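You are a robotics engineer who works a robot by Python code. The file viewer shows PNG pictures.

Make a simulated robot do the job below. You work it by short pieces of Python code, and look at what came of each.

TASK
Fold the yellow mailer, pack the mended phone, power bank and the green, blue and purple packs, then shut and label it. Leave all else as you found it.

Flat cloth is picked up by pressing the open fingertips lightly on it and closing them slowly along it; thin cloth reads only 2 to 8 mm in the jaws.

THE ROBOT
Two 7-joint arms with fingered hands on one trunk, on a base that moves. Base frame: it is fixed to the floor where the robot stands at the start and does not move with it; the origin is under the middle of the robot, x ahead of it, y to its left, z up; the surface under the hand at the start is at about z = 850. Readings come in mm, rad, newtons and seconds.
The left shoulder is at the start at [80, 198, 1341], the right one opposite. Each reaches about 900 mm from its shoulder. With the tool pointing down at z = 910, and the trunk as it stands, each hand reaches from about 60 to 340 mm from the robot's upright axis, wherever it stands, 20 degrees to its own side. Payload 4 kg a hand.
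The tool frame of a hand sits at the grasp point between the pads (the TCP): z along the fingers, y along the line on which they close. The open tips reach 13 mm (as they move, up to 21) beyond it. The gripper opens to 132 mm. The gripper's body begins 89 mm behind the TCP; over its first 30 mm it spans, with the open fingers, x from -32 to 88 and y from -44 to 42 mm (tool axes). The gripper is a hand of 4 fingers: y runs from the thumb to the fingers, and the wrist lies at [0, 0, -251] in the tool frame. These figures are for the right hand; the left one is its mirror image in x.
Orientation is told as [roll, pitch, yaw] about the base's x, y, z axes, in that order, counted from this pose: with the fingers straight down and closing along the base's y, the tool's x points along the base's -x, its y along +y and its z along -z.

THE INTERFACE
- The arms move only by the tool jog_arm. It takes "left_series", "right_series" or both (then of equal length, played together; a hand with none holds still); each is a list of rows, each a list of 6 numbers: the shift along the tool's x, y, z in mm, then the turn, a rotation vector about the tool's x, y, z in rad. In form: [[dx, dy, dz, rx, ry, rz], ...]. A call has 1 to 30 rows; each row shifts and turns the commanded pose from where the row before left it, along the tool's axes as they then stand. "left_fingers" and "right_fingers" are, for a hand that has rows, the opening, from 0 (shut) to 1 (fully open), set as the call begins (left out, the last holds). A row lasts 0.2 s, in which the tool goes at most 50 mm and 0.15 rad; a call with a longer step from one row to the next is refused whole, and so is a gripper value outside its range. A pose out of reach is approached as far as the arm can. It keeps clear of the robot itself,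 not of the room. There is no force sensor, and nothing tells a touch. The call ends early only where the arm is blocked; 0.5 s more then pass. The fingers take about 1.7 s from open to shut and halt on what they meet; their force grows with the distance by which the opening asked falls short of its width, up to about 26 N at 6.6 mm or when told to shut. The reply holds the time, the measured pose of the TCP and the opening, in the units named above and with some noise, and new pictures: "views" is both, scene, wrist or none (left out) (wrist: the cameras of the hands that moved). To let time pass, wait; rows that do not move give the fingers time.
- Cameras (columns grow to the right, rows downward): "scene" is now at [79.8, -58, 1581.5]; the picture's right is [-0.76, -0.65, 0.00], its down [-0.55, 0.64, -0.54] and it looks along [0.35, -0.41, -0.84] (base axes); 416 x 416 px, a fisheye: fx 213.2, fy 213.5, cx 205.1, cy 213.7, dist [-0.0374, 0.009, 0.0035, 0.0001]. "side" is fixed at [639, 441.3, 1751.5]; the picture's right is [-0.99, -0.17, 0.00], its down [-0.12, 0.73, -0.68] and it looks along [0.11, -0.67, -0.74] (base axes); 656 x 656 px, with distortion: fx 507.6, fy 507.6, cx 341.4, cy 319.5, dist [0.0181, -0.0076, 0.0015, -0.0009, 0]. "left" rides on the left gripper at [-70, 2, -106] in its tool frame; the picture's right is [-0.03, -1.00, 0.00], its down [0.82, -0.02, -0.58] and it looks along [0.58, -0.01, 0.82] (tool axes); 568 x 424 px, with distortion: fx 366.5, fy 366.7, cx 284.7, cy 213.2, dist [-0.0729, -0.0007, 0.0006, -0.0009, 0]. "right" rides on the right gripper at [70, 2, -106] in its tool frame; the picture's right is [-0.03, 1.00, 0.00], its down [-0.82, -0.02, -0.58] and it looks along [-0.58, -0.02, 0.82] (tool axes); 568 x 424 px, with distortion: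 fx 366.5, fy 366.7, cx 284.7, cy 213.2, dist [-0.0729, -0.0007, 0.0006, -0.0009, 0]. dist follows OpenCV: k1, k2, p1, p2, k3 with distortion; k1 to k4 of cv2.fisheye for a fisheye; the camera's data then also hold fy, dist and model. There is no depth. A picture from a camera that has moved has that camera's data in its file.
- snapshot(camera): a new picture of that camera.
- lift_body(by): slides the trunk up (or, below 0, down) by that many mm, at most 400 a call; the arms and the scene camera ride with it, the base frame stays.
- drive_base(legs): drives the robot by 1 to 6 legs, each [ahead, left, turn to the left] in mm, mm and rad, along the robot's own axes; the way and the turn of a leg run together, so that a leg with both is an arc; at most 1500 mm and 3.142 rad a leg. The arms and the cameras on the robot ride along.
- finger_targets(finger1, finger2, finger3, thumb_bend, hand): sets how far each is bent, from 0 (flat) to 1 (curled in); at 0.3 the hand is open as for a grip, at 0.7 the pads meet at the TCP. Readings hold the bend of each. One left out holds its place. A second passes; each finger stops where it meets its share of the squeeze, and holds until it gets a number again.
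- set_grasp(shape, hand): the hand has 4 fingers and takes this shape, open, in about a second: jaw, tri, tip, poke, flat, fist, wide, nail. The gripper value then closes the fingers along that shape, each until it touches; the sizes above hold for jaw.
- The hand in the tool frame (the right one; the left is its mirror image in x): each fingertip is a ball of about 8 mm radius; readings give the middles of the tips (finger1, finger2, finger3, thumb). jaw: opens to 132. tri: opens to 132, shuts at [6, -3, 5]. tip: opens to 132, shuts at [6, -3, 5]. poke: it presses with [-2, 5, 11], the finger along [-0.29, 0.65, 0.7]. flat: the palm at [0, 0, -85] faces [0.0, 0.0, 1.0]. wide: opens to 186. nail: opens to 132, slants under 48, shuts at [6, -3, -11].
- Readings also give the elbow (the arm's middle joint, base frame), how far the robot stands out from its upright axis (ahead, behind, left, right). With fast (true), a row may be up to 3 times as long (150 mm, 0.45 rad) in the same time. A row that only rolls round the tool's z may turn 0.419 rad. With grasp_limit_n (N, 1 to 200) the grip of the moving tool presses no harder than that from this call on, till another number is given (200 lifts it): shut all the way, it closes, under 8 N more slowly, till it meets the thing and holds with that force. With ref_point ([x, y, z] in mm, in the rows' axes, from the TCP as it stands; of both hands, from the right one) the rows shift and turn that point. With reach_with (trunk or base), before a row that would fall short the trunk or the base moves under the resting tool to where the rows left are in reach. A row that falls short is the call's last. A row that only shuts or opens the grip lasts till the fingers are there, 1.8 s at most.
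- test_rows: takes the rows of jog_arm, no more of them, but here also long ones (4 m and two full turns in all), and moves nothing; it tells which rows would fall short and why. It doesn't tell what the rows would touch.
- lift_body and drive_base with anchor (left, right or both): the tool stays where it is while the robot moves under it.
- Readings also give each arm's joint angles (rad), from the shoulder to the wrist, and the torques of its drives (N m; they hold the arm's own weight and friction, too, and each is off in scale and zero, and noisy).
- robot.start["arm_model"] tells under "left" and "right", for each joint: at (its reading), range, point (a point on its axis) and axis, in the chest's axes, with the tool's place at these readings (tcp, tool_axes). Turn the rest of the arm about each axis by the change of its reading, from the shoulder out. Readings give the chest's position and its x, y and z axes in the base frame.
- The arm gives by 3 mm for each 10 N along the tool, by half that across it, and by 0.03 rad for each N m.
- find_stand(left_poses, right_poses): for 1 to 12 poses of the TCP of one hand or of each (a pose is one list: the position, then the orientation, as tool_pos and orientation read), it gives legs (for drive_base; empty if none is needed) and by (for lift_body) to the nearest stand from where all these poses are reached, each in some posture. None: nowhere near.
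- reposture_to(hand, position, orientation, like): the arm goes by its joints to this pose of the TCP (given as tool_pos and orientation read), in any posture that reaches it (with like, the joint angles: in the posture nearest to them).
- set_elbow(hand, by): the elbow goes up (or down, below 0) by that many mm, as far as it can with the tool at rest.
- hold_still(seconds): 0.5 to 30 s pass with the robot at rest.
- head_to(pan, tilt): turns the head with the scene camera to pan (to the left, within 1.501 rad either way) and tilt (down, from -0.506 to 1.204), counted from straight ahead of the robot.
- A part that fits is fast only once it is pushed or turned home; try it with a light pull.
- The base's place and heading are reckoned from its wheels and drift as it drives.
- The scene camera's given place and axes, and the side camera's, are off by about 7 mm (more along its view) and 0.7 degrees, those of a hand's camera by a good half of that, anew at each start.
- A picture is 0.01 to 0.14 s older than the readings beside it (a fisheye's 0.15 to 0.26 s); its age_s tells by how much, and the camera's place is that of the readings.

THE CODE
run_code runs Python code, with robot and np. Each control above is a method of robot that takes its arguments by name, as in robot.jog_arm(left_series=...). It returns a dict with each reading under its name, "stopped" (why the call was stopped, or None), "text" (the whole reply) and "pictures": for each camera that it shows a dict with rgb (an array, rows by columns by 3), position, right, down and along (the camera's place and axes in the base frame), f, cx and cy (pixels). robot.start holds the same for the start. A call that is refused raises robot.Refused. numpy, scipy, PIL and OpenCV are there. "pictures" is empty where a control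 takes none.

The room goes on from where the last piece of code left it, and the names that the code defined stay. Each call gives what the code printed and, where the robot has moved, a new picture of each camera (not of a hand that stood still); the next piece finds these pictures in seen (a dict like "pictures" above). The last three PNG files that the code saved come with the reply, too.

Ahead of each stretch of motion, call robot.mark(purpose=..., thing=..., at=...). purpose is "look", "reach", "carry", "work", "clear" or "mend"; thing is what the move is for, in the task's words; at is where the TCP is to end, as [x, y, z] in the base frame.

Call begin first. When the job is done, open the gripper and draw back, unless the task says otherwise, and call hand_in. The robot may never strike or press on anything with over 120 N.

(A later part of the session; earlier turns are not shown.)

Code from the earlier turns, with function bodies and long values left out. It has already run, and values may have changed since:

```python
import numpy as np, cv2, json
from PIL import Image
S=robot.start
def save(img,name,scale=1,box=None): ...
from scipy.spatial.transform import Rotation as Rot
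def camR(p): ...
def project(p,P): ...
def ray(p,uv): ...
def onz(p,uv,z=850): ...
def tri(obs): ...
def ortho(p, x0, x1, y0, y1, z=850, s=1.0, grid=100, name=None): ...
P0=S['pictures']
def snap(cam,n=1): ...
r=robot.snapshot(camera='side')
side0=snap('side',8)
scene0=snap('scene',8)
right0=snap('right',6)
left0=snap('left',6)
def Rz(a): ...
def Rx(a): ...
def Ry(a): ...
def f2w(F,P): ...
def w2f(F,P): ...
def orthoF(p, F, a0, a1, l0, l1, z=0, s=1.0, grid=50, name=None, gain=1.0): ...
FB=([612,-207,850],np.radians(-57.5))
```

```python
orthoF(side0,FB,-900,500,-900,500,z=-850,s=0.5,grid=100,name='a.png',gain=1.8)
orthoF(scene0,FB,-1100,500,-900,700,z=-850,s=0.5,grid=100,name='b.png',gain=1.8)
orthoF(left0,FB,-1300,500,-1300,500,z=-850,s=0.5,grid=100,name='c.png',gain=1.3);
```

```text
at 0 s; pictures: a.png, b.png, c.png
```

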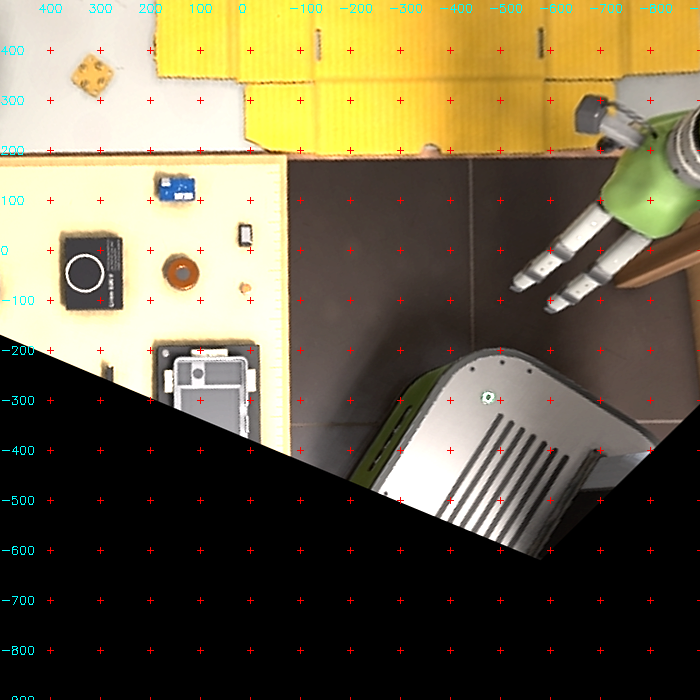

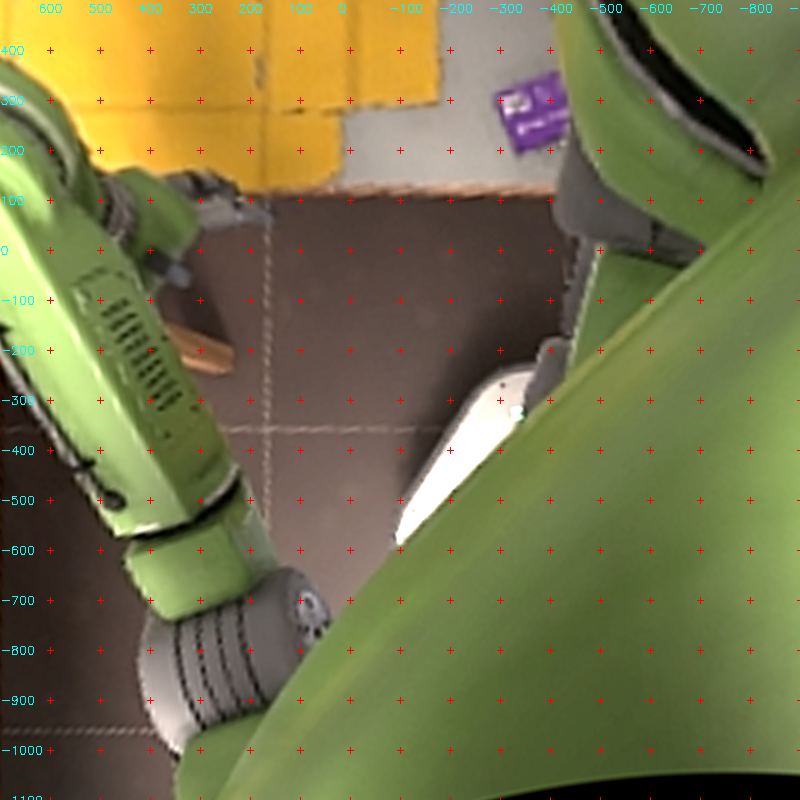

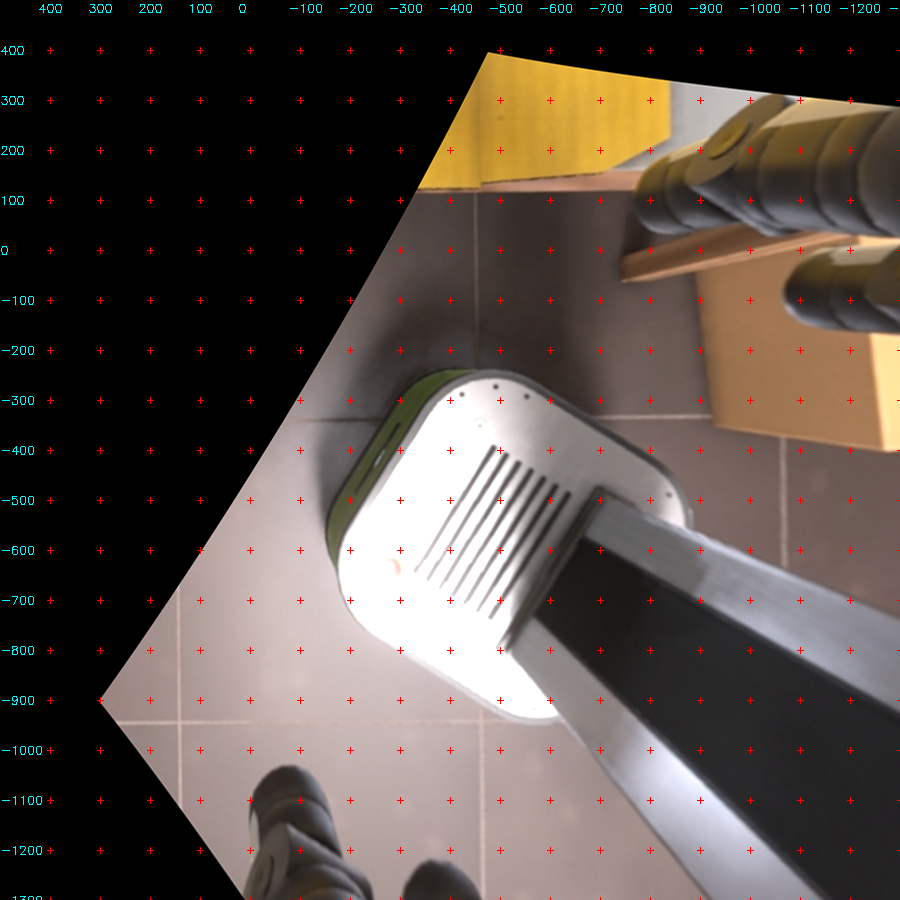

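```python
save(right0['rgb'],'a.png',7,(325,290,480,424))
save(left0['rgb'],'b.png',6,(440,0,568,190))
save(side0['rgb'],'c.png',8,(505,395,656,510))
```

```text
at 0 s; pictures: a.png, b.png, c.png
```

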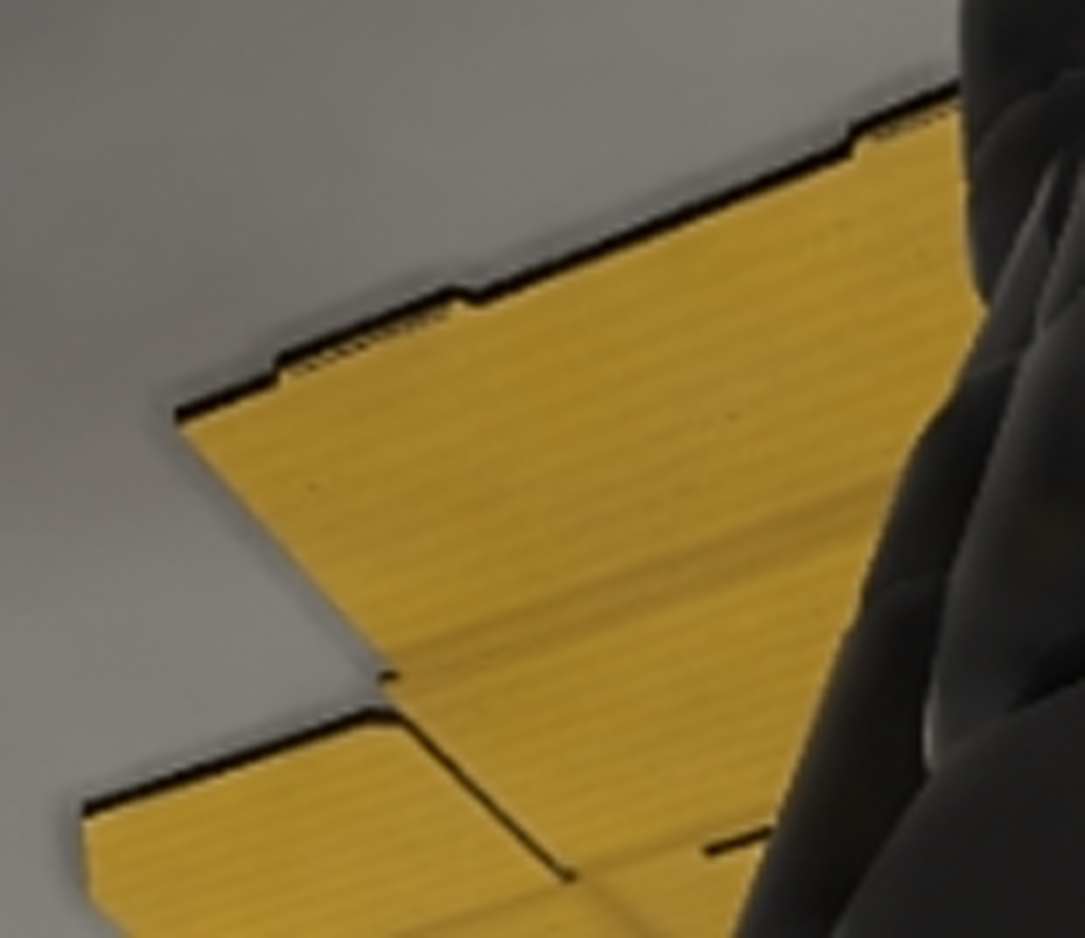

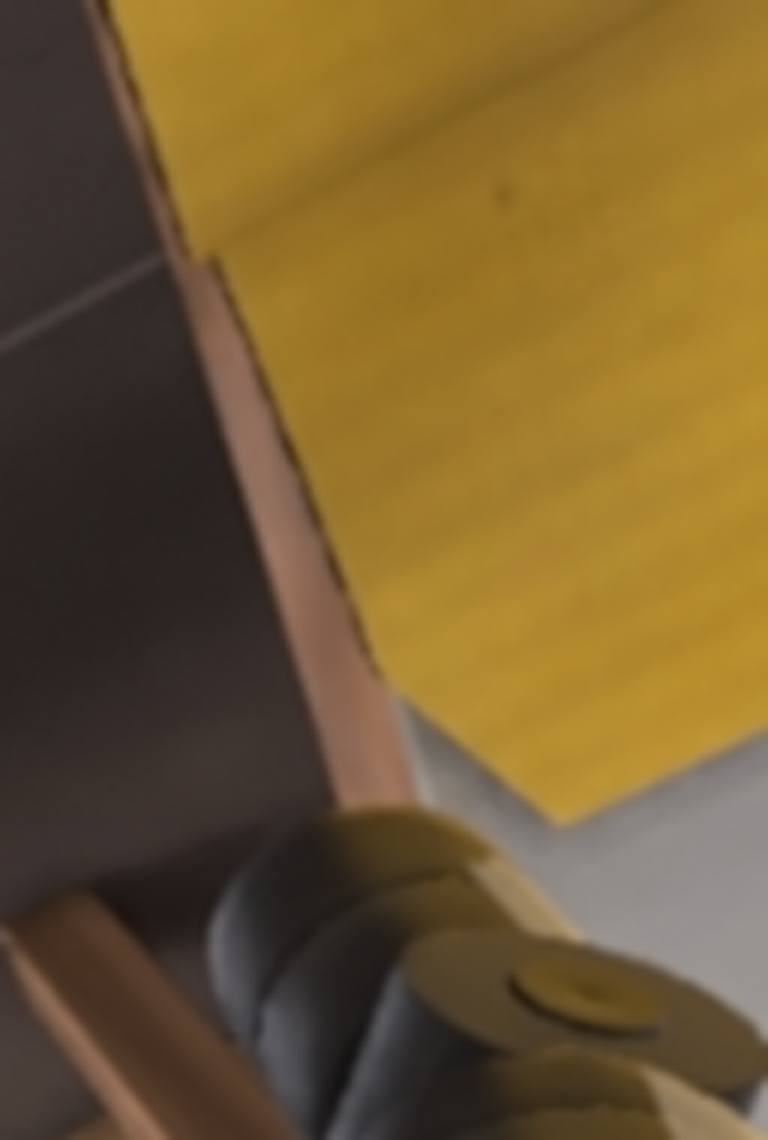

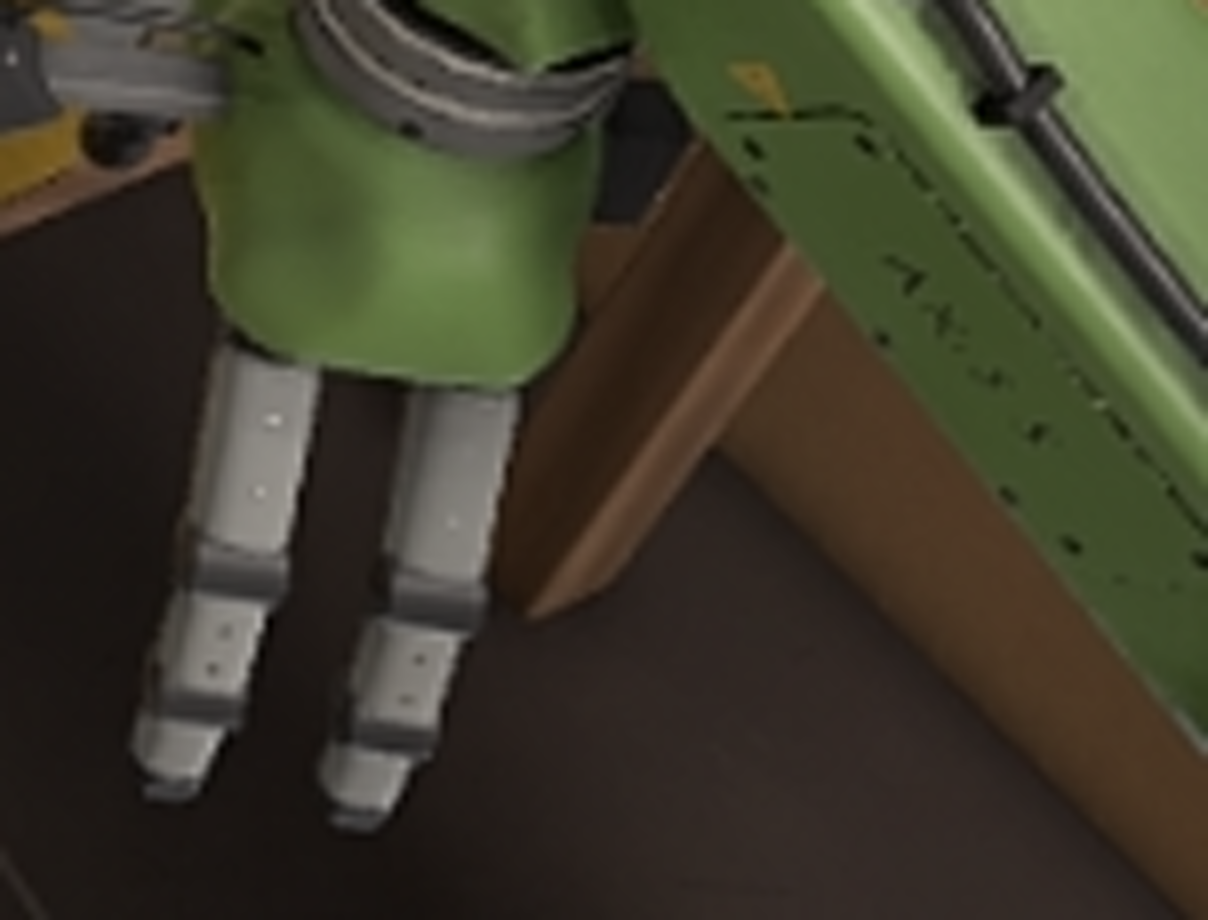

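```python
AM=S['arm_model']
R0=np.diag([-1.,1,-1])
def ori2R(o): return Rot.from_euler('xyz',o).as_matrix()@R0
def R2ori(R): return Rot.from_matrix(R@R0.T).as_euler('xyz')
def rv(a,t):
    a=a/np.linalg.norm(a);K=np.array([[0,-a[2],a[1]],[a[2],0,-a[0]],[-a[1],a[0],0]])
    return np.eye(3)+np.sin(t)*K+(1-np.cos(t))*K@K
KM={h:dict(at=np.array(AM[h]['at']),rng=np.array(AM[h]['range']),pt=np.array(AM[h]['point']),ax=np.array(AM[h]['axis'])/np.linalg.norm(AM[h]['axis'],axis=1,keepdims=True),tcp=np.array(AM[h]['tcp']),R=Rot.from_matrix(np.array(AM[h]['tool_axes']).T).as_matrix()) for h in AM}
def fk(h,q):
    m=KM[h];R=np.eye(3);t=np.zeros(3);pts=[];axs=[]
    for i in range(7):
        pts.append(R@m['pt'][i]+t);axs.append(R@m['ax'][i])
        Ri=rv(m['ax'][i],q[i]-m['at'][i]);t=R@(m['pt'][i]-Ri@m['pt'][i])+t;R=R@Ri
    return R@m['tcp']+t,R@m['R'],np.array(pts),np.array(axs)
for h in KM:
    p,R,pts,axs=fk(h,np.zeros(7));print(h,'zero');print(p.round(1));print(R.round(3));print(pts.round(1));print(axs.round(3))
save(right0['rgb'],'a.png',5,(0,110,150,310))
```

```text
left zero
[  79.9  197.9 -892.2]
[[ 0.     1.     0.001]
 [ 1.    -0.    -0.001]
 [-0.001  0.001 -1.   ]]
[[  78.6  198.9  100.1]
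 [  78.7  198.8   -0. ]
 [  78.8  198.7 -167.9]
 [ 115.1  198.5 -335.8]
 [  79.2  198.4 -433.5]
 [  79.5  198.3 -640.9]
 [  79.7  198.2 -710.9]]
[[-0.001  0.001  1.   ]
 [ 0.    -1.     0.001]
 [ 0.    -1.     0.001]
 [ 0.    -1.     0.001]
 [-0.001  0.001  1.   ]
 [-0.001 -0.865  0.501]
 [-0.001  0.001  1.   ]]
right zero
[  79.6 -197.  -892. ]
[[ 0.     1.     0.001]
 [ 1.    -0.    -0.001]
 [-0.001  0.001 -1.   ]]
[[ 7.860e+01 -1.961e+02  1.005e+02]
 [ 7.870e+01 -1.962e+02  4.000e-01]
 [ 7.890e+01 -1.963e+02 -1.676e+02]
 [ 1.151e+02 -1.965e+02 -3.354e+02]
 [ 7.910e+01 -1.966e+02 -4.331e+02]
 [ 7.930e+01 -1.968e+02 -6.406e+02]
 [ 7.950e+01 -1.968e+02 -7.106e+02]]
[[ 0.001 -0.001 -1.   ]
 [ 0.    -1.     0.001]
 [ 0.    -1.     0.001]
 [ 0.    -1.     0.001]
 [ 0.001 -0.001 -1.   ]
 [ 0.    -0.866 -0.499]
 [ 0.001 -0.001 -1.   ]]
at 0 s; pictures: a.png
```

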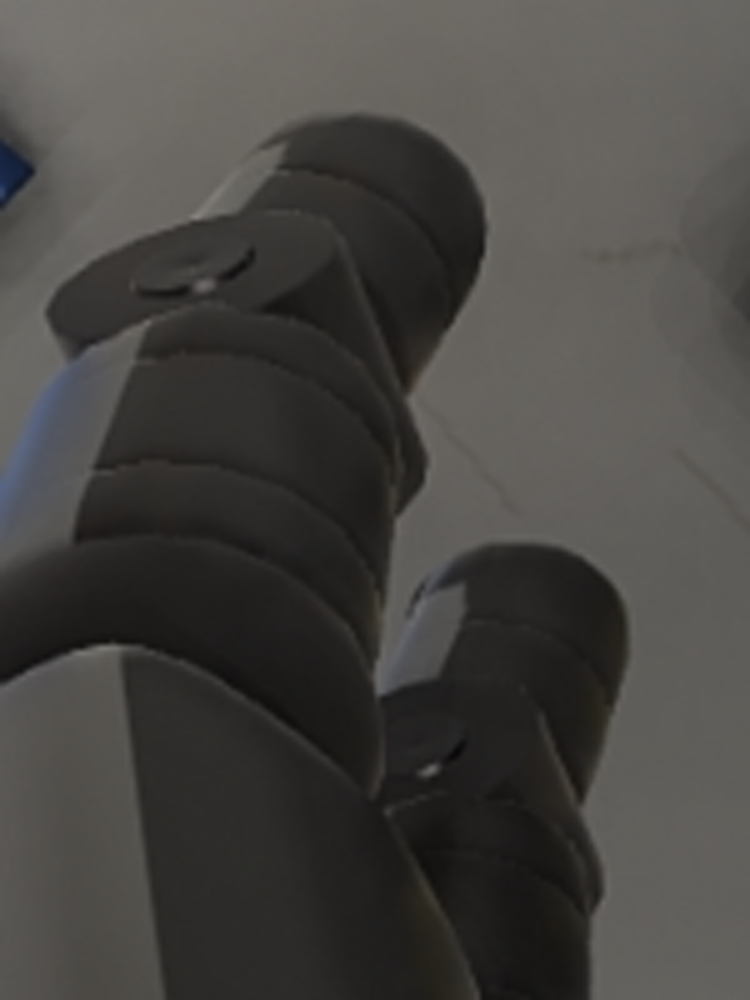

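```python
RNG=KM['left']['rng']
RT0=np.array([[0,1,0],[1,0,0],[0,0,-1.]])
MY=np.diag([1.,-1,1]);MX=np.diag([-1.,1,1])
A6=np.array([0,-np.sqrt(3)/2,0.5])
def wrap(a): return (a+np.pi)%(2*np.pi)-np.pi
def rz(a): c,s=np.cos(a),np.sin(a);return np.array([[c,-s,0],[s,c,0],[0,0,1.]])
def ry(a): c,s=np.cos(a),np.sin(a);return np.array([[c,0,s],[0,1,0],[-s,0,c]])
def ik_all(h,p,R,step=0.04):
    # p,R in chest frame
    if h=='right': p=MY@p;R=MY@R@MX
    W=p-251.3*R[:,2]-np.array([78.7,197.6,0]);out=[]
    j1=np.arctan2(W[1],W[0]);r=np.hypot(W[0],W[1])
    L2=167.9;L3=np.hypot(36.3,167.9);o3=np.arctan2(36.3,167.9);L4=np.hypot(35.8,305.1);o4=-np.arctan2(35.8,305.1)
    for ph in np.arange(0,3.1,step):
        er=r-L4*np.sin(ph+o4);ed=-W[2]-L4*np.cos(ph+o4)
        c=(er*er+ed*ed-L2*L2-L3*L3)/(2*L2*L3)
        if abs(c)>1: continue
        g=np.arccos(c);j3=g-o3;j2=np.arctan2(er,ed)-np.arctan2(L3*np.sin(g),L2+L3*np.cos(g));j4=ph-j2-j3
        Rr=(rz(j1)@ry(-ph)).T@R@RT0.T
        c6=(Rr[2,2]-0.25)/0.75
        if abs(c6)>1: continue
        for sg in (1,-1):
            j6=sg*np.arccos(c6);R6=rv(A6,j6)
            j5=wrap(np.arctan2(Rr[1,2],Rr[0,2])-np.arctan2(R6[1,2],R6[0,2]))
            R7=(rz(j5)@R6).T@Rr;j7=np.arctan2(R7[1,0],R7[0,0])
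            q=np.array([j1,j2,j3,j4,j5,j6,j7]);mg=np.minimum(q-RNG[:,0],RNG[:,1]-q)
            out.append((mg.min(),q,int(mg.argmin())+1))
    return out
def ik_best(h,p,R,branch=1):
    o=[x for x in ik_all(h,p,R) if branch==0 or np.sign(x[1][5])==branch]
    if not o: return (-9,None,0)
    return max(o,key=lambda x:x[0])
def chestF(r): 
    return np.array(r['chest position']),np.array(r['chest axes']).T
for h in ['left','right']:
    c,Rc=chestF(S);p=Rc.T@(np.array(S[h+'_tool_pos'])-c);R=Rc.T@ori2R(S[h+'_orientation'])
    o=ik_all(h,p,R);q0=np.array(S[h+'_joint angles']);b=min(o,key=lambda x:np.abs(x[1]-q0).max());print(b[1].round(2),q0)
# tool rotation from direction of z and of y (in any frame)
def TR(z,y):
    z=np.array(z,float);z/=np.linalg.norm(z);y=np.array(y,float);y-=z*(y@z);y/=np.linalg.norm(y)
    return np.c_[np.cross(y,z),y,z]
def feas(h,p,R,stand,zc,branch=1):
    return ik_best(h,np.array(p,float)-np.array([stand[0],stand[1],zc-850]),R,branch)
t=np.radians
tests=[('left','hold base',(0,30,12),TR((0,0,-1),(0,-1,0))),
('left','hover',(0,30,150),TR((0,0,-1),(0,-1,0))),
('right','front scoop',(-160,-40,5),TR((.3,0,-1),(1,0,0))),
('right','front scoop45',(-160,-40,5),TR((1,0,-1),(1,0,0))),
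('right','front end',(-40,-40,70),TR((.3,0,-1),(1,0,0))),
('right','wing',(0,-285,5),TR((0,.4,-1),(0,1,0))),
('right','wing up',(0,-130,150),TR((0,.4,-1),(0,1,0))),
('left','wing',(0,285,5),TR((0,-.4,-1),(0,-1,0))),
('left','wing up',(0,130,150),TR((0,-.4,-1),(0,-1,0))),
('right','dust',(230,-180,5),TR((0,.4,-1),(0,1,0))),
('right','dust up',(60,-130,150),TR((0,.4,-1),(0,1,0))),
('right','tuck far',(375,-60,5),TR((0,0,-1),(1,0,0))),
('right','green',(258,-328,5),TR((0,0,-1),(0,1,0))),
('right','bank',(262,-530,5),TR((0,0,-1),(0,1,0))),
('right','blue',(190,-672,5),TR((0,0,-1),(1,0,0))),
('left','label',(-100,540,100),TR((1,0,-.2),(0,0,1))),
]
for stand in [(-420,-80),(-360,-80),(-300,-80)]:
  for zc in [1340,1410]:
    print(stand,zc,' '.join('%s:%.2f(j%d)'%(n,*[feas(h,p,R,stand,zc)[i] for i in (0,2)]) for h,n,p,R in tests))
```

```text
[-0.66 -0.31  1.17  1.18  1.92  2.78 -2.13] [-0.663 -0.288  1.124  1.222  1.857  2.848 -2.192]
[ 1.24 -0.83  1.43  1.4   2.02  2.67 -0.79] [ 1.25  -0.81   1.388  1.443  1.974  2.721 -0.846]
(-420, -80) 1340 hold base:0.53(j6) hover:0.02(j3) front scoop:0.31(j7) front scoop45:0.31(j1) front end:0.24(j6) wing:0.31(j5) wing up:0.24(j3) wing:0.35(j5) wing up:-0.02(j3) dust:-0.08(j5) dust up:0.31(j6) tuck far:-9.00(j0) green:0.21(j5) bank:-9.00(j0) blue:-9.00(j0) label:0.28(j1)
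(-420, -80) 1410 hold base:0.54(j5) hover:0.30(j6) front scoop:0.45(j2) front scoop45:0.31(j1) front end:0.17(j3) wing:0.18(j5) wing up:0.32(j6) wing:0.30(j5) wing up:0.28(j6) dust:-9.00(j0) dust up:0.31(j6) tuck far:-9.00(j0) green:-9.00(j0) bank:-9.00(j0) blue:-9.00(j0) label:0.28(j1)
(-360, -80) 1340 hold base:0.48(j2) hover:-0.05(j3) front scoop:0.38(j7) front scoop45:0.06(j1) front end:0.16(j6) wing:0.32(j6) wing up:0.17(j6) wing:0.36(j6) wing up:-0.09(j3) dust:0.06(j5) dust up:0.24(j3) tuck far:-9.00(j0) green:0.42(j3) bank:0.23(j5) blue:-9.00(j0) label:0.14(j1)
(-360, -80) 1410 hold base:0.54(j5) hover:0.30(j6) front scoop:0.50(j1) front scoop45:0.06(j1) front end:0.26(j3) wing:0.21(j5) wing up:0.31(j5) wing:0.36(j6) wing up:0.22(j6) dust:-0.10(j5) dust up:0.32(j6) tuck far:-9.00(j0) green:0.25(j5) bank:-9.00(j0) blue:-9.00(j0) label:0.14(j1)
(-300, -80) 1340 hold base:0.39(j2) hover:-0.05(j2) front scoop:0.25(j1) front scoop45:-0.16(j1) front end:0.17(j7) wing:0.34(j6) wing up:0.14(j2) wing:0.30(j3) wing up:-0.15(j2) dust:0.16(j5) dust up:0.17(j6) tuck far:-9.00(j0) green:0.54(j5) bank:0.42(j5) blue:0.36(j5) label:0.01(j1)
(-300, -80) 1410 hold base:0.49(j5) hover:0.20(j6) front scoop:0.25(j1) front scoop45:-0.16(j1) front end:0.31(j7) wing:0.25(j5) wing up:0.31(j6) wing:0.39(j5) wing up:0.13(j2) dust:0.00(j5) dust up:0.31(j5) tuck far:-9.00(j0) green:0.39(j5) bank:0.25(j5) blue:0.15(j5) label:0.01(j1)
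at 0 s; pictures: none, as the robot has not moved
```

```python
ST=dict(S)
def upd(r):
    global ST
    ST={**ST,**{k:v for k,v in r.items() if k!='pictures'}}
    if r.get('stopped'): print('STOPPED:',r['stopped'])
    return r
def drive_to(xy,hd):
    x,y,h=ST['robot x, y, heading'];d=rz(-h)[:2,:2]@(np.array(xy[:2])-[x,y]);th=wrap(hd-h)
    k=1 if abs(th)<1e-4 else (th/2)/np.sin(th/2)
    v=k*rz(-th/2)[:2,:2]@d
    return [float(v[0]),float(v[1]),float(th)]
tg=f2w(FB,[-385,-85,0]);leg=drive_to(tg,FB[1]);print(tg,leg)
robot.mark(purpose='reach',thing='yellow mailer',at=[float(v) for v in f2w(FB,[0,-125,150])])
upd(robot.lift_body(by=50))
r=upd(robot.drive_base(legs=[leg]))
r=upd(robot.head_to(pan=0.15,tilt=1.15))
print(r['text'])
```

```text
[333.45137789  72.03523993 850.        ] [270.99500920582057, 232.9608834125262, -1.0035643198967392]
time: 6.4
left_tool_pos: [492.6, -284.8, 1002.2]
left_orientation: [0.003, 0.001, -1.037]
left_gripper_width: 131.9
left_shape: jaw
left_bend: [0.3, 0.3, 0.3, 0.3]
left_fingertips: [[-18.3, 73.6, 4.6], [18.3, 73.6, 4.7], [18.5, -73.6, 5.0], [-18.4, -74.6, 4.4]]
left_joint angles: [-0.663, -0.297, 1.152, 1.201, 1.859, 2.847, -2.19]
left_joint torques: [-2.02, 6.05, 13.64, 6.18, 0.17, 0.05, -0.1]
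left_elbow: [530.8, 1.1, 1143.5]
right_tool_pos: [13.6, -320.1, 1001.8]
right_orientation: [0.002, 0.002, -1.038]
right_gripper_width: 131.8
right_shape: jaw
right_bend: [0.3, 0.3, 0.3, 0.3]
right_fingertips: [[18.3, 73.8, 4.3], [-18.1, 73.8, 4.9], [-17.6, -74.1, 5.2], [17.6, -73.9, 4.8]]
right_joint angles: [1.25, -0.82, 1.41, 1.429, 1.969, 2.726, -0.85]
right_joint torques: [0.75, 5.34, 10.08, 5.05, 0.18, -0.08, 0.03]
right_elbow: [202.3, -102.0, 1154.1]
trunk travel left (down, up): [-797.0, 43.0]
robot x, y, heading: [333.1, 72.8, -1.033]
stands out: [481.0, 275.0, 310.0, 557.0]
chest position: [333.2, 66.6, 1387.6]
chest axes: [[0.5095, -0.8605, -0.001], [0.8605, 0.5095, 0.001], [-0.0003, -0.0013, 1.0]]
head pan, tilt: [0.148, 1.148]
at 6 s; pictures: scene, right, left, side
```

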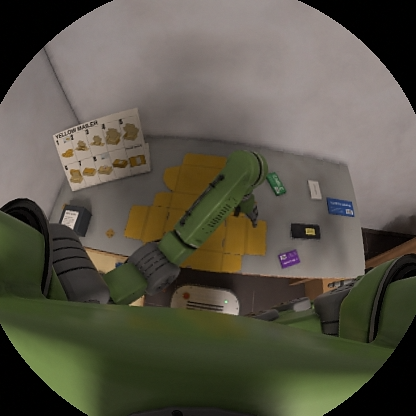

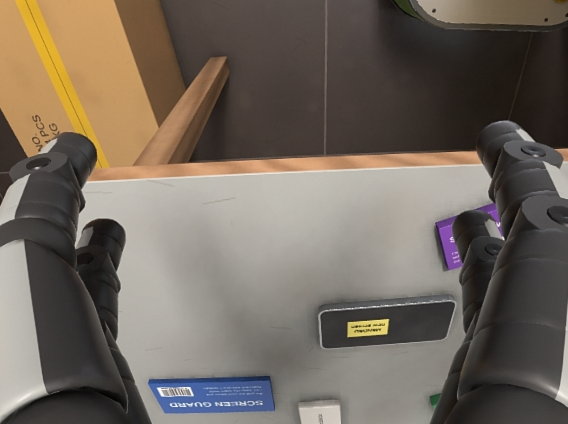

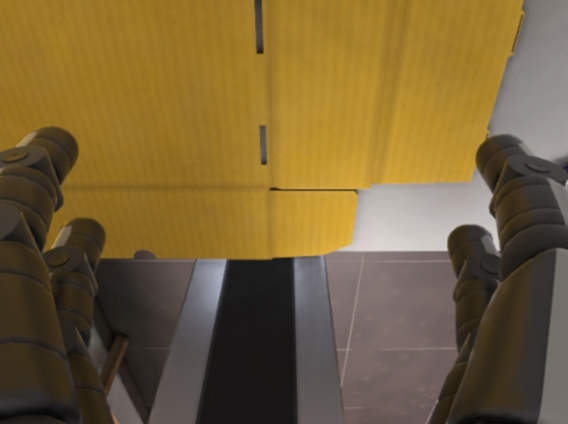

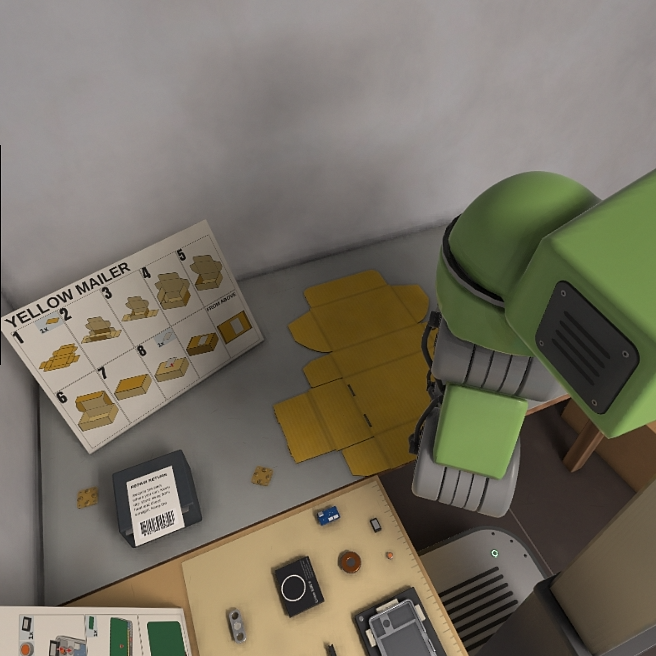

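```python
left1=snap('left',5);right1=snap('right',5);scene1=snap('scene',8)
orthoF(left1,FB,-200,120,-320,120,z=3,s=2.5,name='a.png')
orthoF(scene1,FB,-300,480,-850,700,z=2,s=0.8,grid=100,name='b.png',gain=1.4)
orthoF(right1,FB,-220,330,-850,-300,z=8,s=1.5,grid=50,name='c.png');
```

```text
at 6 s; pictures: a.png, b.png, c.png
```

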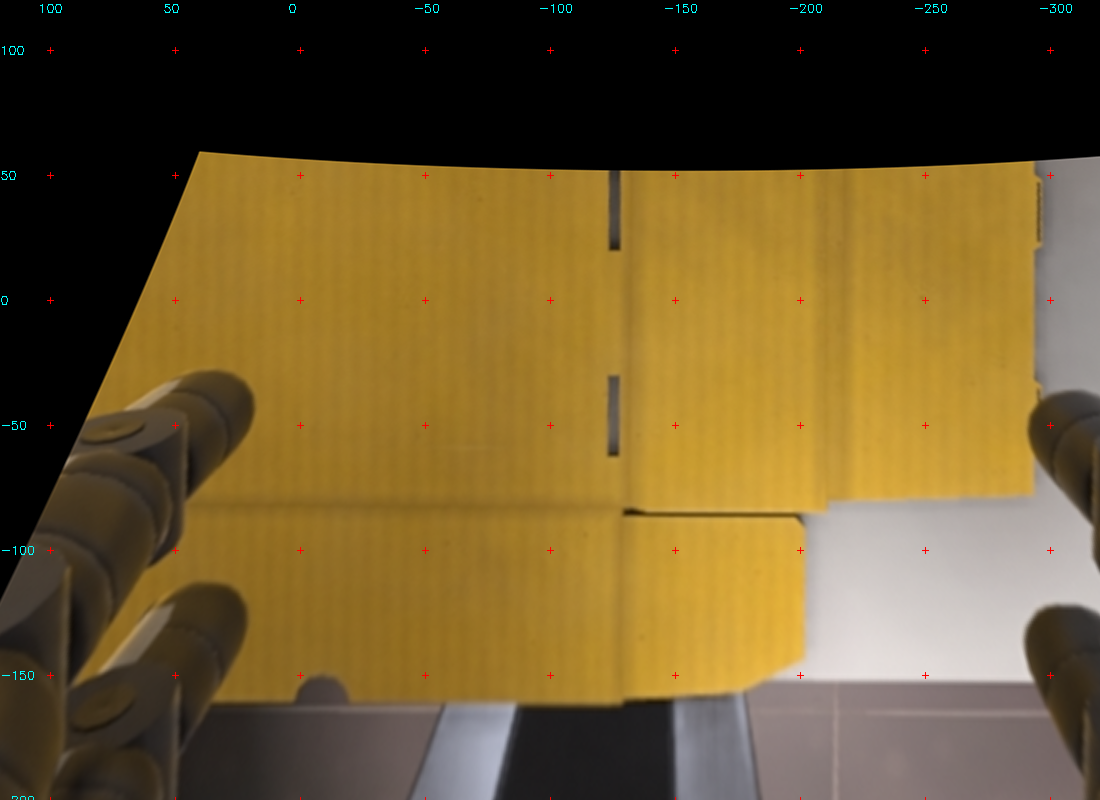

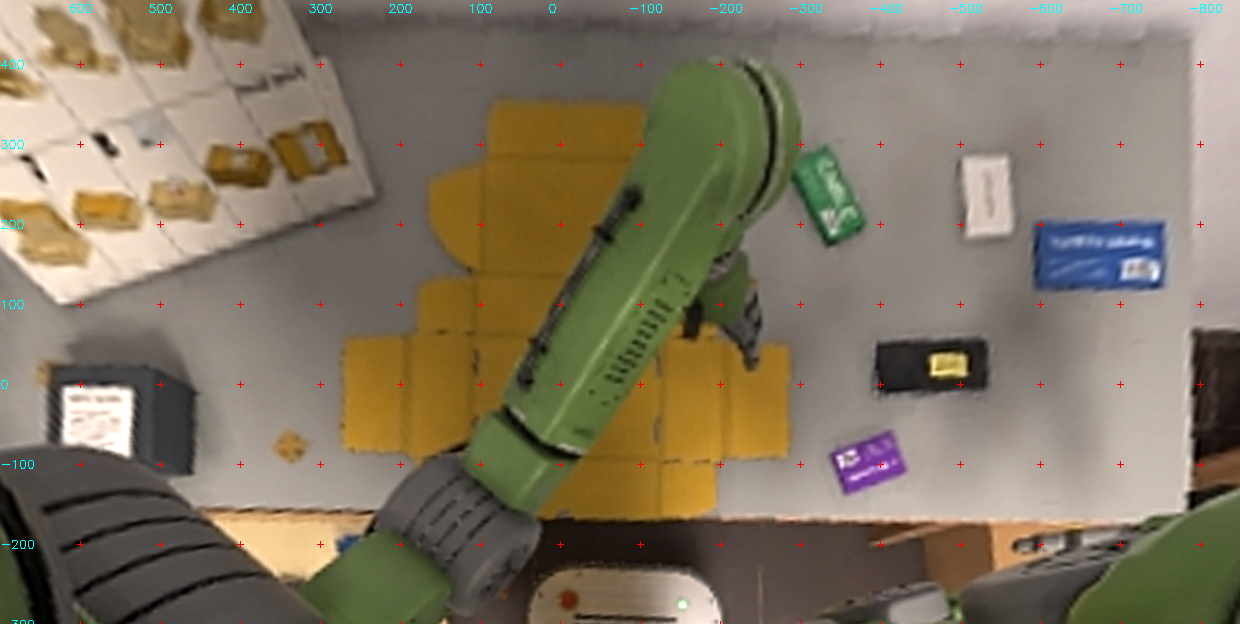

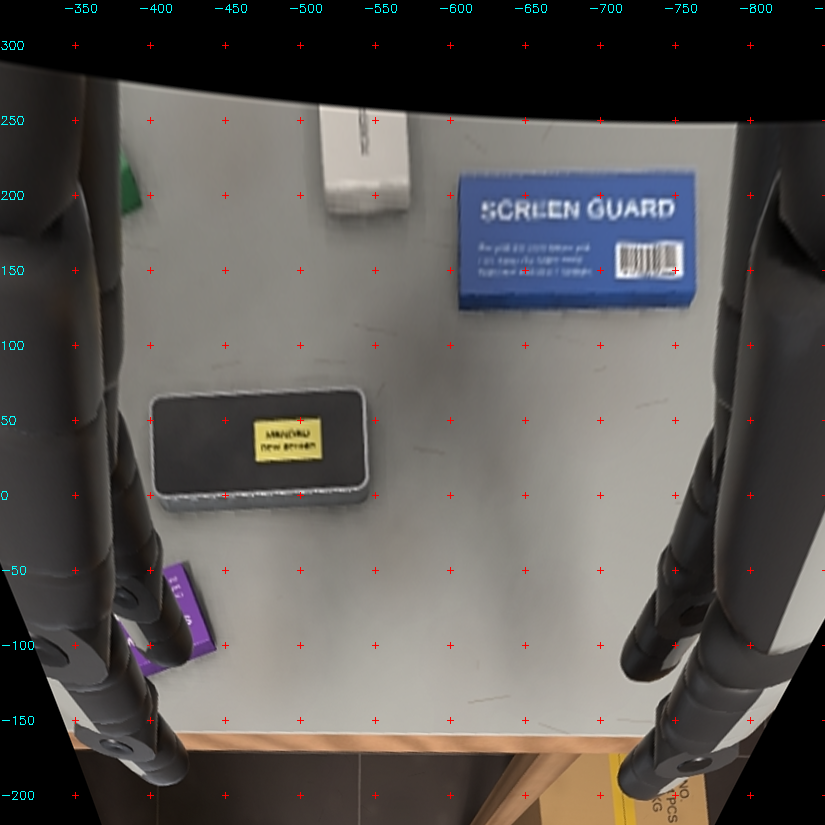

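```python
def pose(h,r=None):
    r=r or ST
    return np.array(r[h+'_tool_pos'],float),ori2R(r[h+'_orientation'])
def tipsW(h,r=None):
    r=r or ST;p,R=pose(h,r);return np.array(r[h+'_fingertips'])@R.T+p
def sph(p,C,rad,n=40):
    c=np.array(p['position']);d=C-c;D=np.linalg.norm(d);d/=D
    u=np.cross(d,[0.3,0.2,1]);u/=np.linalg.norm(u);v=np.cross(d,u);a=np.linspace(0,2*np.pi,n)
    return project(p,C+rad*(np.outer(np.cos(a),u)+np.outer(np.sin(a),v)))
def show(p,name,scale=2,box=None,lines=(),pts=(),gain=1.,ticks=0):
    img=p['rgb'];x0=y0=0
    if box is not None: x0,y0,x1,y1=box;img=img[y0:y1,x0:x1]
    im=cv2.resize(np.clip(img*gain,0,255).astype(np.uint8),None,fx=scale,fy=scale,interpolation=cv2.INTER_CUBIC)
    T=lambda uv:((np.array(uv)-[x0,y0]+.5)*scale-.5)
    for L in lines:
        col=(255,0,0)
        if isinstance(L,tuple): L,col=L
        q=T(L)
        for a,b in zip(q[:-1],q[1:]):
            if np.isfinite(a).all() and np.isfinite(b).all(): cv2.line(im,tuple((a*16).astype(int)),tuple((b*16).astype(int)),col,1,cv2.LINE_AA,4)
    for u in pts:
        if np.isfinite(u).all(): cv2.drawMarker(im,tuple(np.round(T(u)).astype(int)),(0,255,255),cv2.MARKER_CROSS,9,1)
    if ticks:
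        for x in range(-(-x0//ticks)*ticks,x0+img.shape[1],ticks):
            X=int(T((x,0))[0]);cv2.line(im,(X,0),(X,6),(0,255,255));cv2.putText(im,str(x),(X-10,18),0,0.38,(0,255,255),1)
        for y in range(-(-y0//ticks)*ticks,y0+img.shape[0],ticks):
            Y=int(T((0,y))[1]);cv2.line(im,(0,Y),(6,Y),(0,255,255));cv2.putText(im,str(y),(8,Y+4),0,0.38,(0,255,255),1)
    if name: Image.fromarray(im).save(name)
    return im
ims=[]
for h,p in (('left',left1),('right',right1)):
    L=[sph(p,C,8) for C in tipsW(h)]
    ims.append(np.hstack([show(p,None,4,(0,110,140,290),L),show(p,None,4,(428,110,568,290),L)]))
    tp,R=pose(h);print(h,(R.T@(p['position']-tp)).round(1),(camR(p)@R).round(4))
Image.fromarray(ims[0]).save('a.png');Image.fromarray(ims[1]).save('b.png')
```

```text
left [ -69.9    2.2 -106.1] [[-2.780e-02 -9.996e-01 -8.000e-04]
 [ 8.163e-01 -2.220e-02 -5.772e-01]
 [ 5.770e-01 -1.670e-02  8.166e-01]]
right [  69.9    0.6 -105.5] [[-2.370e-02  9.997e-01 -1.000e-04]
 [-8.158e-01 -1.940e-02 -5.780e-01]
 [-5.779e-01 -1.360e-02  8.160e-01]]
at 6 s; pictures: a.png, b.png
```

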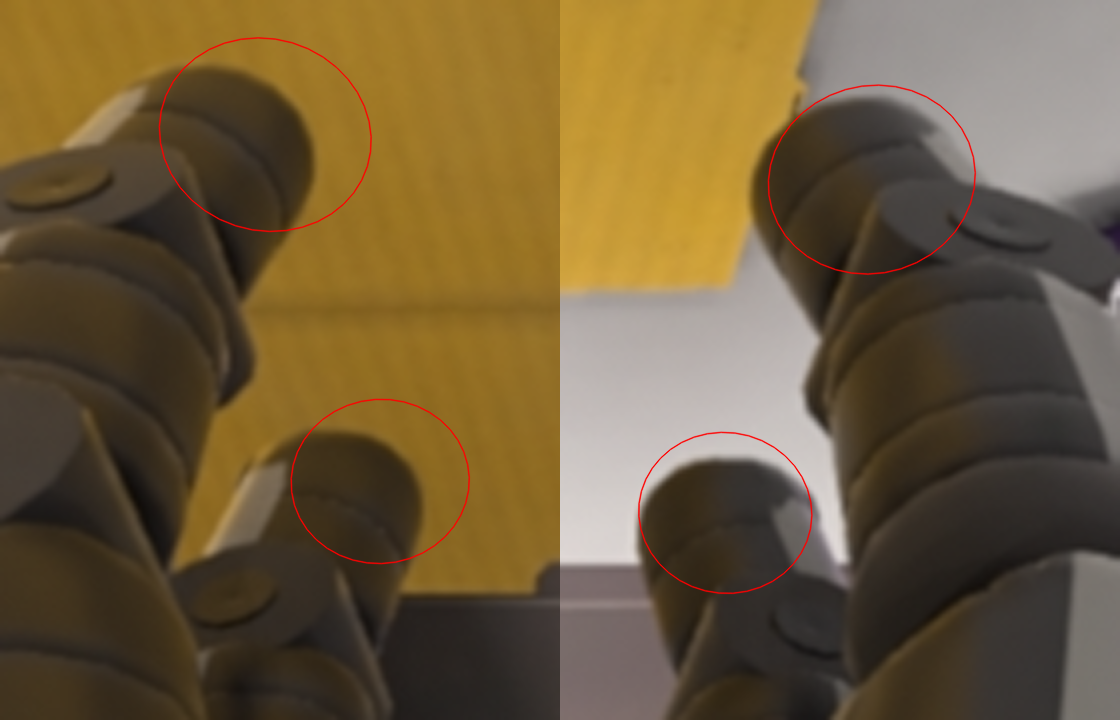

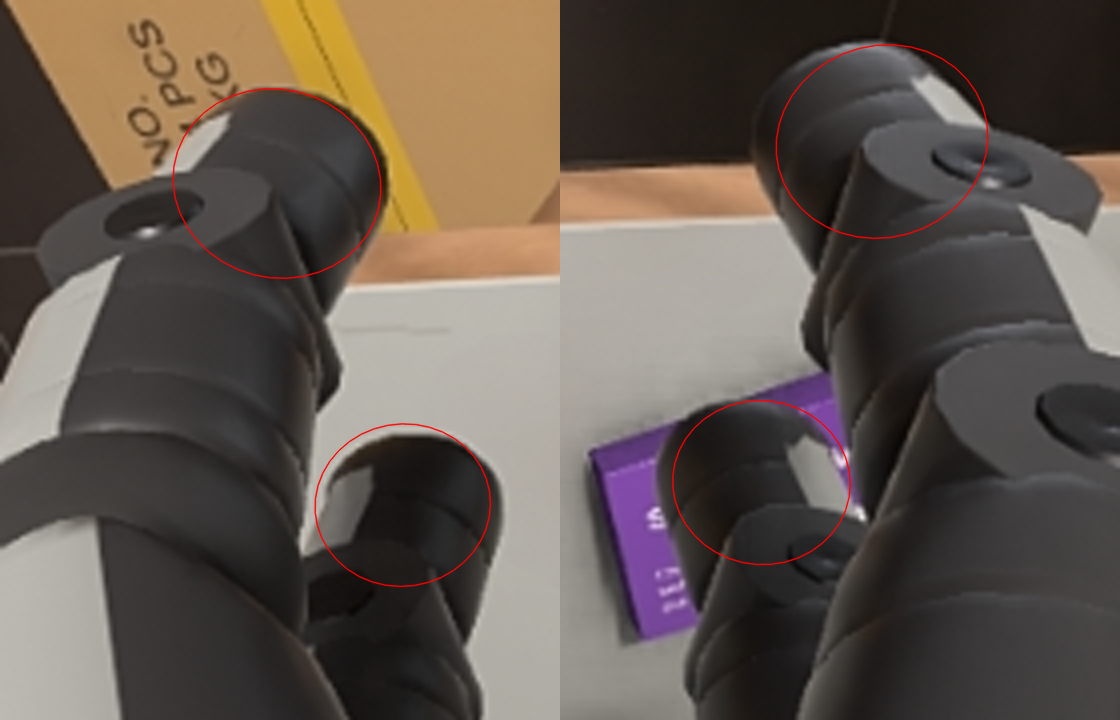

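```python
from scipy.optimize import least_squares
from scipy.interpolate import PchipInterpolator, CubicSpline
from scipy.spatial.transform import Slerp, RotationSpline
HE={'left':np.zeros(6),'right':np.zeros(6),'scene':np.zeros(6),'side':np.zeros(6)}
def corr(p,c,e=None):
    e=HE[c] if e is None else e
    R=camR(p);q=dict(p);q['position']=np.array(p['position'])+e[:3]@R
    R2=Rot.from_rotvec(e[3:]).as_matrix()@R;q['right'],q['down'],q['along']=R2
    return q
TIPOBS={}
for h,p,D in (('left',left1,[(-14.2,7.2),(-12,8.2),(-4.2,3.2),(-.5,6.5)]),('right',right1,[(1.2,0),(3.2,2.7),(-5.5,-1),(-4,0)])):
    T=tipsW(h);uv=project(p,T);o=np.argsort((uv[:,0]>284)*1000+uv[:,1]);T=T[o];uv=uv[o]+np.array(D)
    TIPOBS[h]=(p,T,uv)
    f=lambda e:np.r_[(project(corr(p,h,e),T)-uv).ravel()/1.5,e[:3]/4,e[3:]/0.005]
    s=least_squares(f,np.zeros(6),x_scale=[1,1,1,.003,.003,.003]);HE[h]=s.x;print(h,s.x.round(4),s.fun[:8].round(1))
def poseB(h,r=None):
    p,R=pose(h,r);return w2f(FB,p),Rz(FB[1]).T@R
CMD={}
def sync(h): CMD[h]=pose(h)
def cmdB(h): return w2f(FB,CMD[h][0]),Rz(FB[1]).T@CMD[h][1]
def dense(h,keys,v=40,w=0.125,rnd=25,start=None):
    # keys: (p,R or None[,v]) in box frame; returns time-like parameter, points, rotations
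    p0,R_=start or cmdB(h);P=[np.array(p0,float)];Rs=[R_];ts=[0]
    for k in keys:
        p=np.array(k[0],float) if k[0] is not None else P[-1];R=k[1] if len(k)>1 and k[1] is not None else Rs[-1];vv=k[2] if len(k)>2 else v
        c=max(np.linalg.norm(p-P[-1])/vv,Rot.from_matrix(Rs[-1].T@R).magnitude()/w,1e-3)
        P.append(p);Rs.append(R);ts.append(ts[-1]+c)
    return np.array(ts),np.array(P),Slerp(ts,Rot.from_matrix(Rs))
def sample(d,n=None,smooth=True,ease=True):
    ts,P,sl=d;T=ts[-1];e=min(1.5,T/2) if ease else 0
    N=n or max(1,int(np.ceil(T+e)))
    u=np.arange(1,N+1)/N*(T+e)
    if e>0: s=np.where(u<e,u*u/(2*e),np.where(u>T,T-(T+e-u)**2/(2*e),u-e/2))
    else: s=u
    s=np.clip(s,0,T)
    pp=PchipInterpolator(ts,P)(s) if smooth and len(ts)>2 else np.c_[[np.interp(s,ts,P[:,i]) for i in range(3)]].T
    return [(pp[i],R) for i,R in enumerate(sl(s).as_matrix())]
def torows(h,seq):
    p,R=cmdB(h);rows=[]
    for q,Q in seq:
        rows.append([float(x) for x in np.r_[R.T@(q-p),Rot.from_matrix(R.T@Q).as_rotvec()]]);p,R=q,Q
    return rows
def toChest(p,R):
    c,Rc=chestF(ST);return Rc.T@(f2w(FB,p)-c),Rc.T@Rz(FB[1])@R
def margins(h,seq,every=2):
    out=[];br=np.sign(ST[h+'_joint angles'][5])
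    for p,R in seq[::-1][::every][::-1]:
        m,q,j=ik_best(h,*toChest(p,R),branch=br);out.append('%.2f/j%d'%(m,j)+('' if q is None else '(%.1f)'%q[6]))
    return ' '.join(out)
def plan(L=None,R=None,**kw):
    sm=kw.pop('smooth',True);es=kw.pop('ease',True)
    ds={h:dense(h,k,**kw) for h,k in (('left',L),('right',R)) if k is not None}
    n=max(len(sample(d,None,sm,es)) for d in ds.values())
    return {h:sample(d,n,sm,es) for h,d in ds.items()}
def test(pl):
    for h in pl: print(h,len(pl[h]),margins(h,pl[h]))
    n=len(next(iter(pl.values())))
    r=robot.test_rows(**{h+'_series':torows(h,pl[h][:30]) for h in pl});print(r['text'][:600])
LOG=[]
def run(pl,lf=None,rf=None,quiet=False,**kw):
    n=len(next(iter(pl.values())))
    for i in range(0,n,30):
        a={h+'_series':torows(h,pl[h][i:i+30]) for h in pl}
        if i==0 and lf is not None: a['left_fingers']=float(lf)
        if i==0 and rf is not None: a['right_fingers']=float(rf)
        r=upd(robot.jog_arm(**a,**kw));LOG.append({k:v for k,v in r.items() if k!='pictures'})
        for h in pl:
            q,Q=pl[h][i:i+30][-1];CMD[h]=(f2w(FB,q),Rz(FB[1])@Q)
        if r['stopped']:
            for h in pl: sync(h)
            break
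    if not quiet:
        for h in pl: rep(h)
    return r
def rep(h):
    p,R=poseB(h);c,C=cmdB(h)
    print(h,'at',p.round(1),'err',(p-c).round(1),'rot',(Rot.from_matrix(R@C.T).as_rotvec()).round(3),'w',ST[h+'_gripper_width'],'q',np.round(ST[h+'_joint angles'],2),'tips',ST[h+'_fingertips'],'chest z',ST['chest position'][2])
def mark(purpose,thing,atB): robot.mark(purpose=purpose,thing=thing,at=[round(float(v),1) for v in f2w(FB,atB)])
def look(c,n=3):
    p=snap(c,n);q=corr(p,c);q['raw']=p;return q
for h in ('left','right'): sync(h);rep(h)
DN=(0,0,-1)
pl=plan(L=[((0,30,110),TR(DN,(-1,0,0)))],R=[((-100,-480,150),TR(DN,(0,1,0))),((-50,-300,140),TR(DN,(-.5,1,0)))])
test(pl)
```

```text
left [ 2.9104e+00 -2.1395e+00  3.3280e+00 -2.1000e-03  4.0000e-04 -5.1000e-03] [-0.2 -0.3  0.4 -0.3  1.2  0.8 -1.4 -0.4]
right [ 4.7540e-01  1.8620e-01 -2.0305e+00 -1.3000e-03  2.0000e-04 -3.4000e-03] [ 0.5  1.1 -1.1 -1.6  0.3  0.8  0.2 -0.6]
left at [   1.5 -142.5  152.2] err [0. 0. 0.] rot [0. 0. 0.] w 131.9 q [-0.66 -0.3   1.15  1.2   1.86  2.85 -2.19] tips [[-18.3, 73.6, 4.6], [18.3, 73.6, 4.7], [18.5, -73.6, 5.0], [-18.4, -74.6, 4.4]] chest z 1387.6
right at [-226.1 -565.5  151.8] err [0. 0. 0.] rot [0. 0. 0.] w 131.8 q [ 1.25 -0.82  1.41  1.43  1.97  2.73 -0.85] tips [[18.3, 73.8, 4.3], [-18.1, 73.8, 4.9], [-17.6, -74.1, 5.2], [17.6, -73.9, 4.8]] chest z 1387.6
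left 15 0.26/j3(-1.9) 0.26/j3(-1.7) 0.28/j3(-1.6) 0.29/j6(-1.4) 0.30/j6(-1.2) 0.30/j6(-1.0) 0.33/j3(-0.8) 0.36/j3(-0.7)
right 15 0.20/j6(-0.8) 0.20/j6(-0.6) 0.20/j6(-0.4) 0.20/j6(-0.3) 0.20/j6(-0.3) 0.20/j6(-0.2) 0.20/j6(-0.1) 0.20/j6(-0.1)
right hand would fall short: row 5, 6, 7, 8, 9, 10, 11, 12, 13, 14, 15 (row 5: the arm would meet the robot's body; short by 8.0 mm and 0.0 rad; another posture of the arm reaches the last pose; with reach_with the robot looks for a place from which the rows are in reach)
left fingertips at the last pose, as now bent (base frame): [[614.0, -117.0, 956.0], [584.0, -137.0, 956.0], [663.0, -261.0, 955.0], [693.0, -242.0, 955.0]]
right fingertips at the last pose, as now bent (base frame): [[354.0, -253.0, 986.0], [385.0, -271.0, 986.0], [309.0, -398.0, 986.0], [278.0, -380.0, 986.0]]
at 6 s; pictures: scene, side
```

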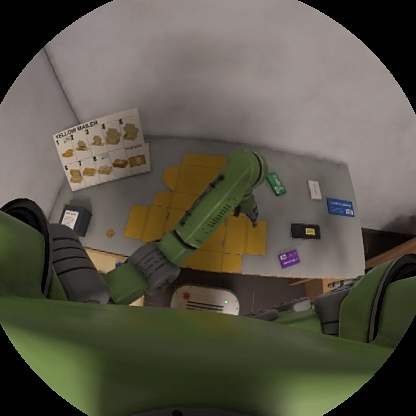

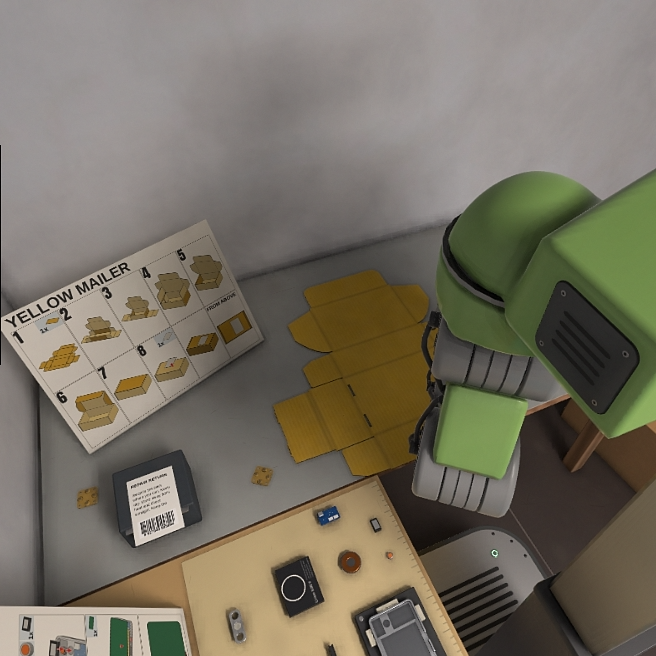

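```python
def tst(h,keys,**kw):
    # long rows straight through the keys
    seq=[];R=cmdB(h)[1]
    for k in keys:
        R=k[1] if len(k)>1 and k[1] is not None else R;seq.append((np.array(k[0],float),R))
    r=robot.test_rows(**{h+'_series':torows(h,seq)});return r['text'].split('\n')[0][:330]
Y=lambda deg:TR(DN,(-np.sin(t(deg)),np.cos(t(deg)),0))
r=robot.test_rows(right_series=[[0,0,1,0,0,0]]);print(r)
print(tst('right',[((-80,-520,150),Y(0)),((20,-380,140),Y(20)),((0,-220,120),Y(50)),((-120,-100,80),Y(80)),((-190,-50,40),Y(90)),((-175,-50,-10),Y(90)),((-100,-50,80),Y(90)),((-40,-50,70),Y(90))]))
print(tst('right',[((-100,-500,110),Y(0)),((-40,-380,90),Y(20)),((-60,-220,90),Y(50)),((-140,-100,70),Y(80)),((-190,-50,40),Y(90)),((-175,-50,-10),Y(90)),((-100,-50,80),Y(90)),((-40,-50,70),Y(90))]))
print(tst('left',[((0,30,110),Y(90)),((0,30,15),Y(90))]))
```

```text
{'stopped': None, 'text': 'every row is in reach\nright fingertips at the last pose, as now bent (base frame): [[68.0, -267.0, 997.0], [86.0, -298.0, 997.0], [-41.0, -373.0, 996.0], [-60.0, -342.0, 997.0]]', 'every row is in reach': '', 'right fingertips at the last pose, as now bent (base frame)': [[68.0, -267.0, 997.0], [86.0, -298.0, 997.0], [-41.0, -373.0, 996.0], [-60.0, -342.0, 997.0]], 'pictures': {}}
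right hand would fall short: row 3, 4, 5, 6, 7, 8 (row 3: the arm would meet the other arm; short by 9.0 mm and 0.035 rad; no clear posture reaches the last pose from here; it does with the base 141.0 mm ahead and 141.0 to the left; it does with the tool turned by [-0.105, -0.506, 0.0] rad about the base axes; with reach_with th
right hand would fall short: row 4, 5, 6, 7, 8 (row 4: the arm would meet the other arm; short by 82.0 mm and 0.297 rad; no clear posture reaches the last pose from here; it does with the base 141.0 mm ahead and 141.0 to the left; it does with the tool turned by [-0.105, -0.506, 0.0] rad about the base axes; with reach_with the 
every row is in reach
at 6 s; pictures: scene, side
```

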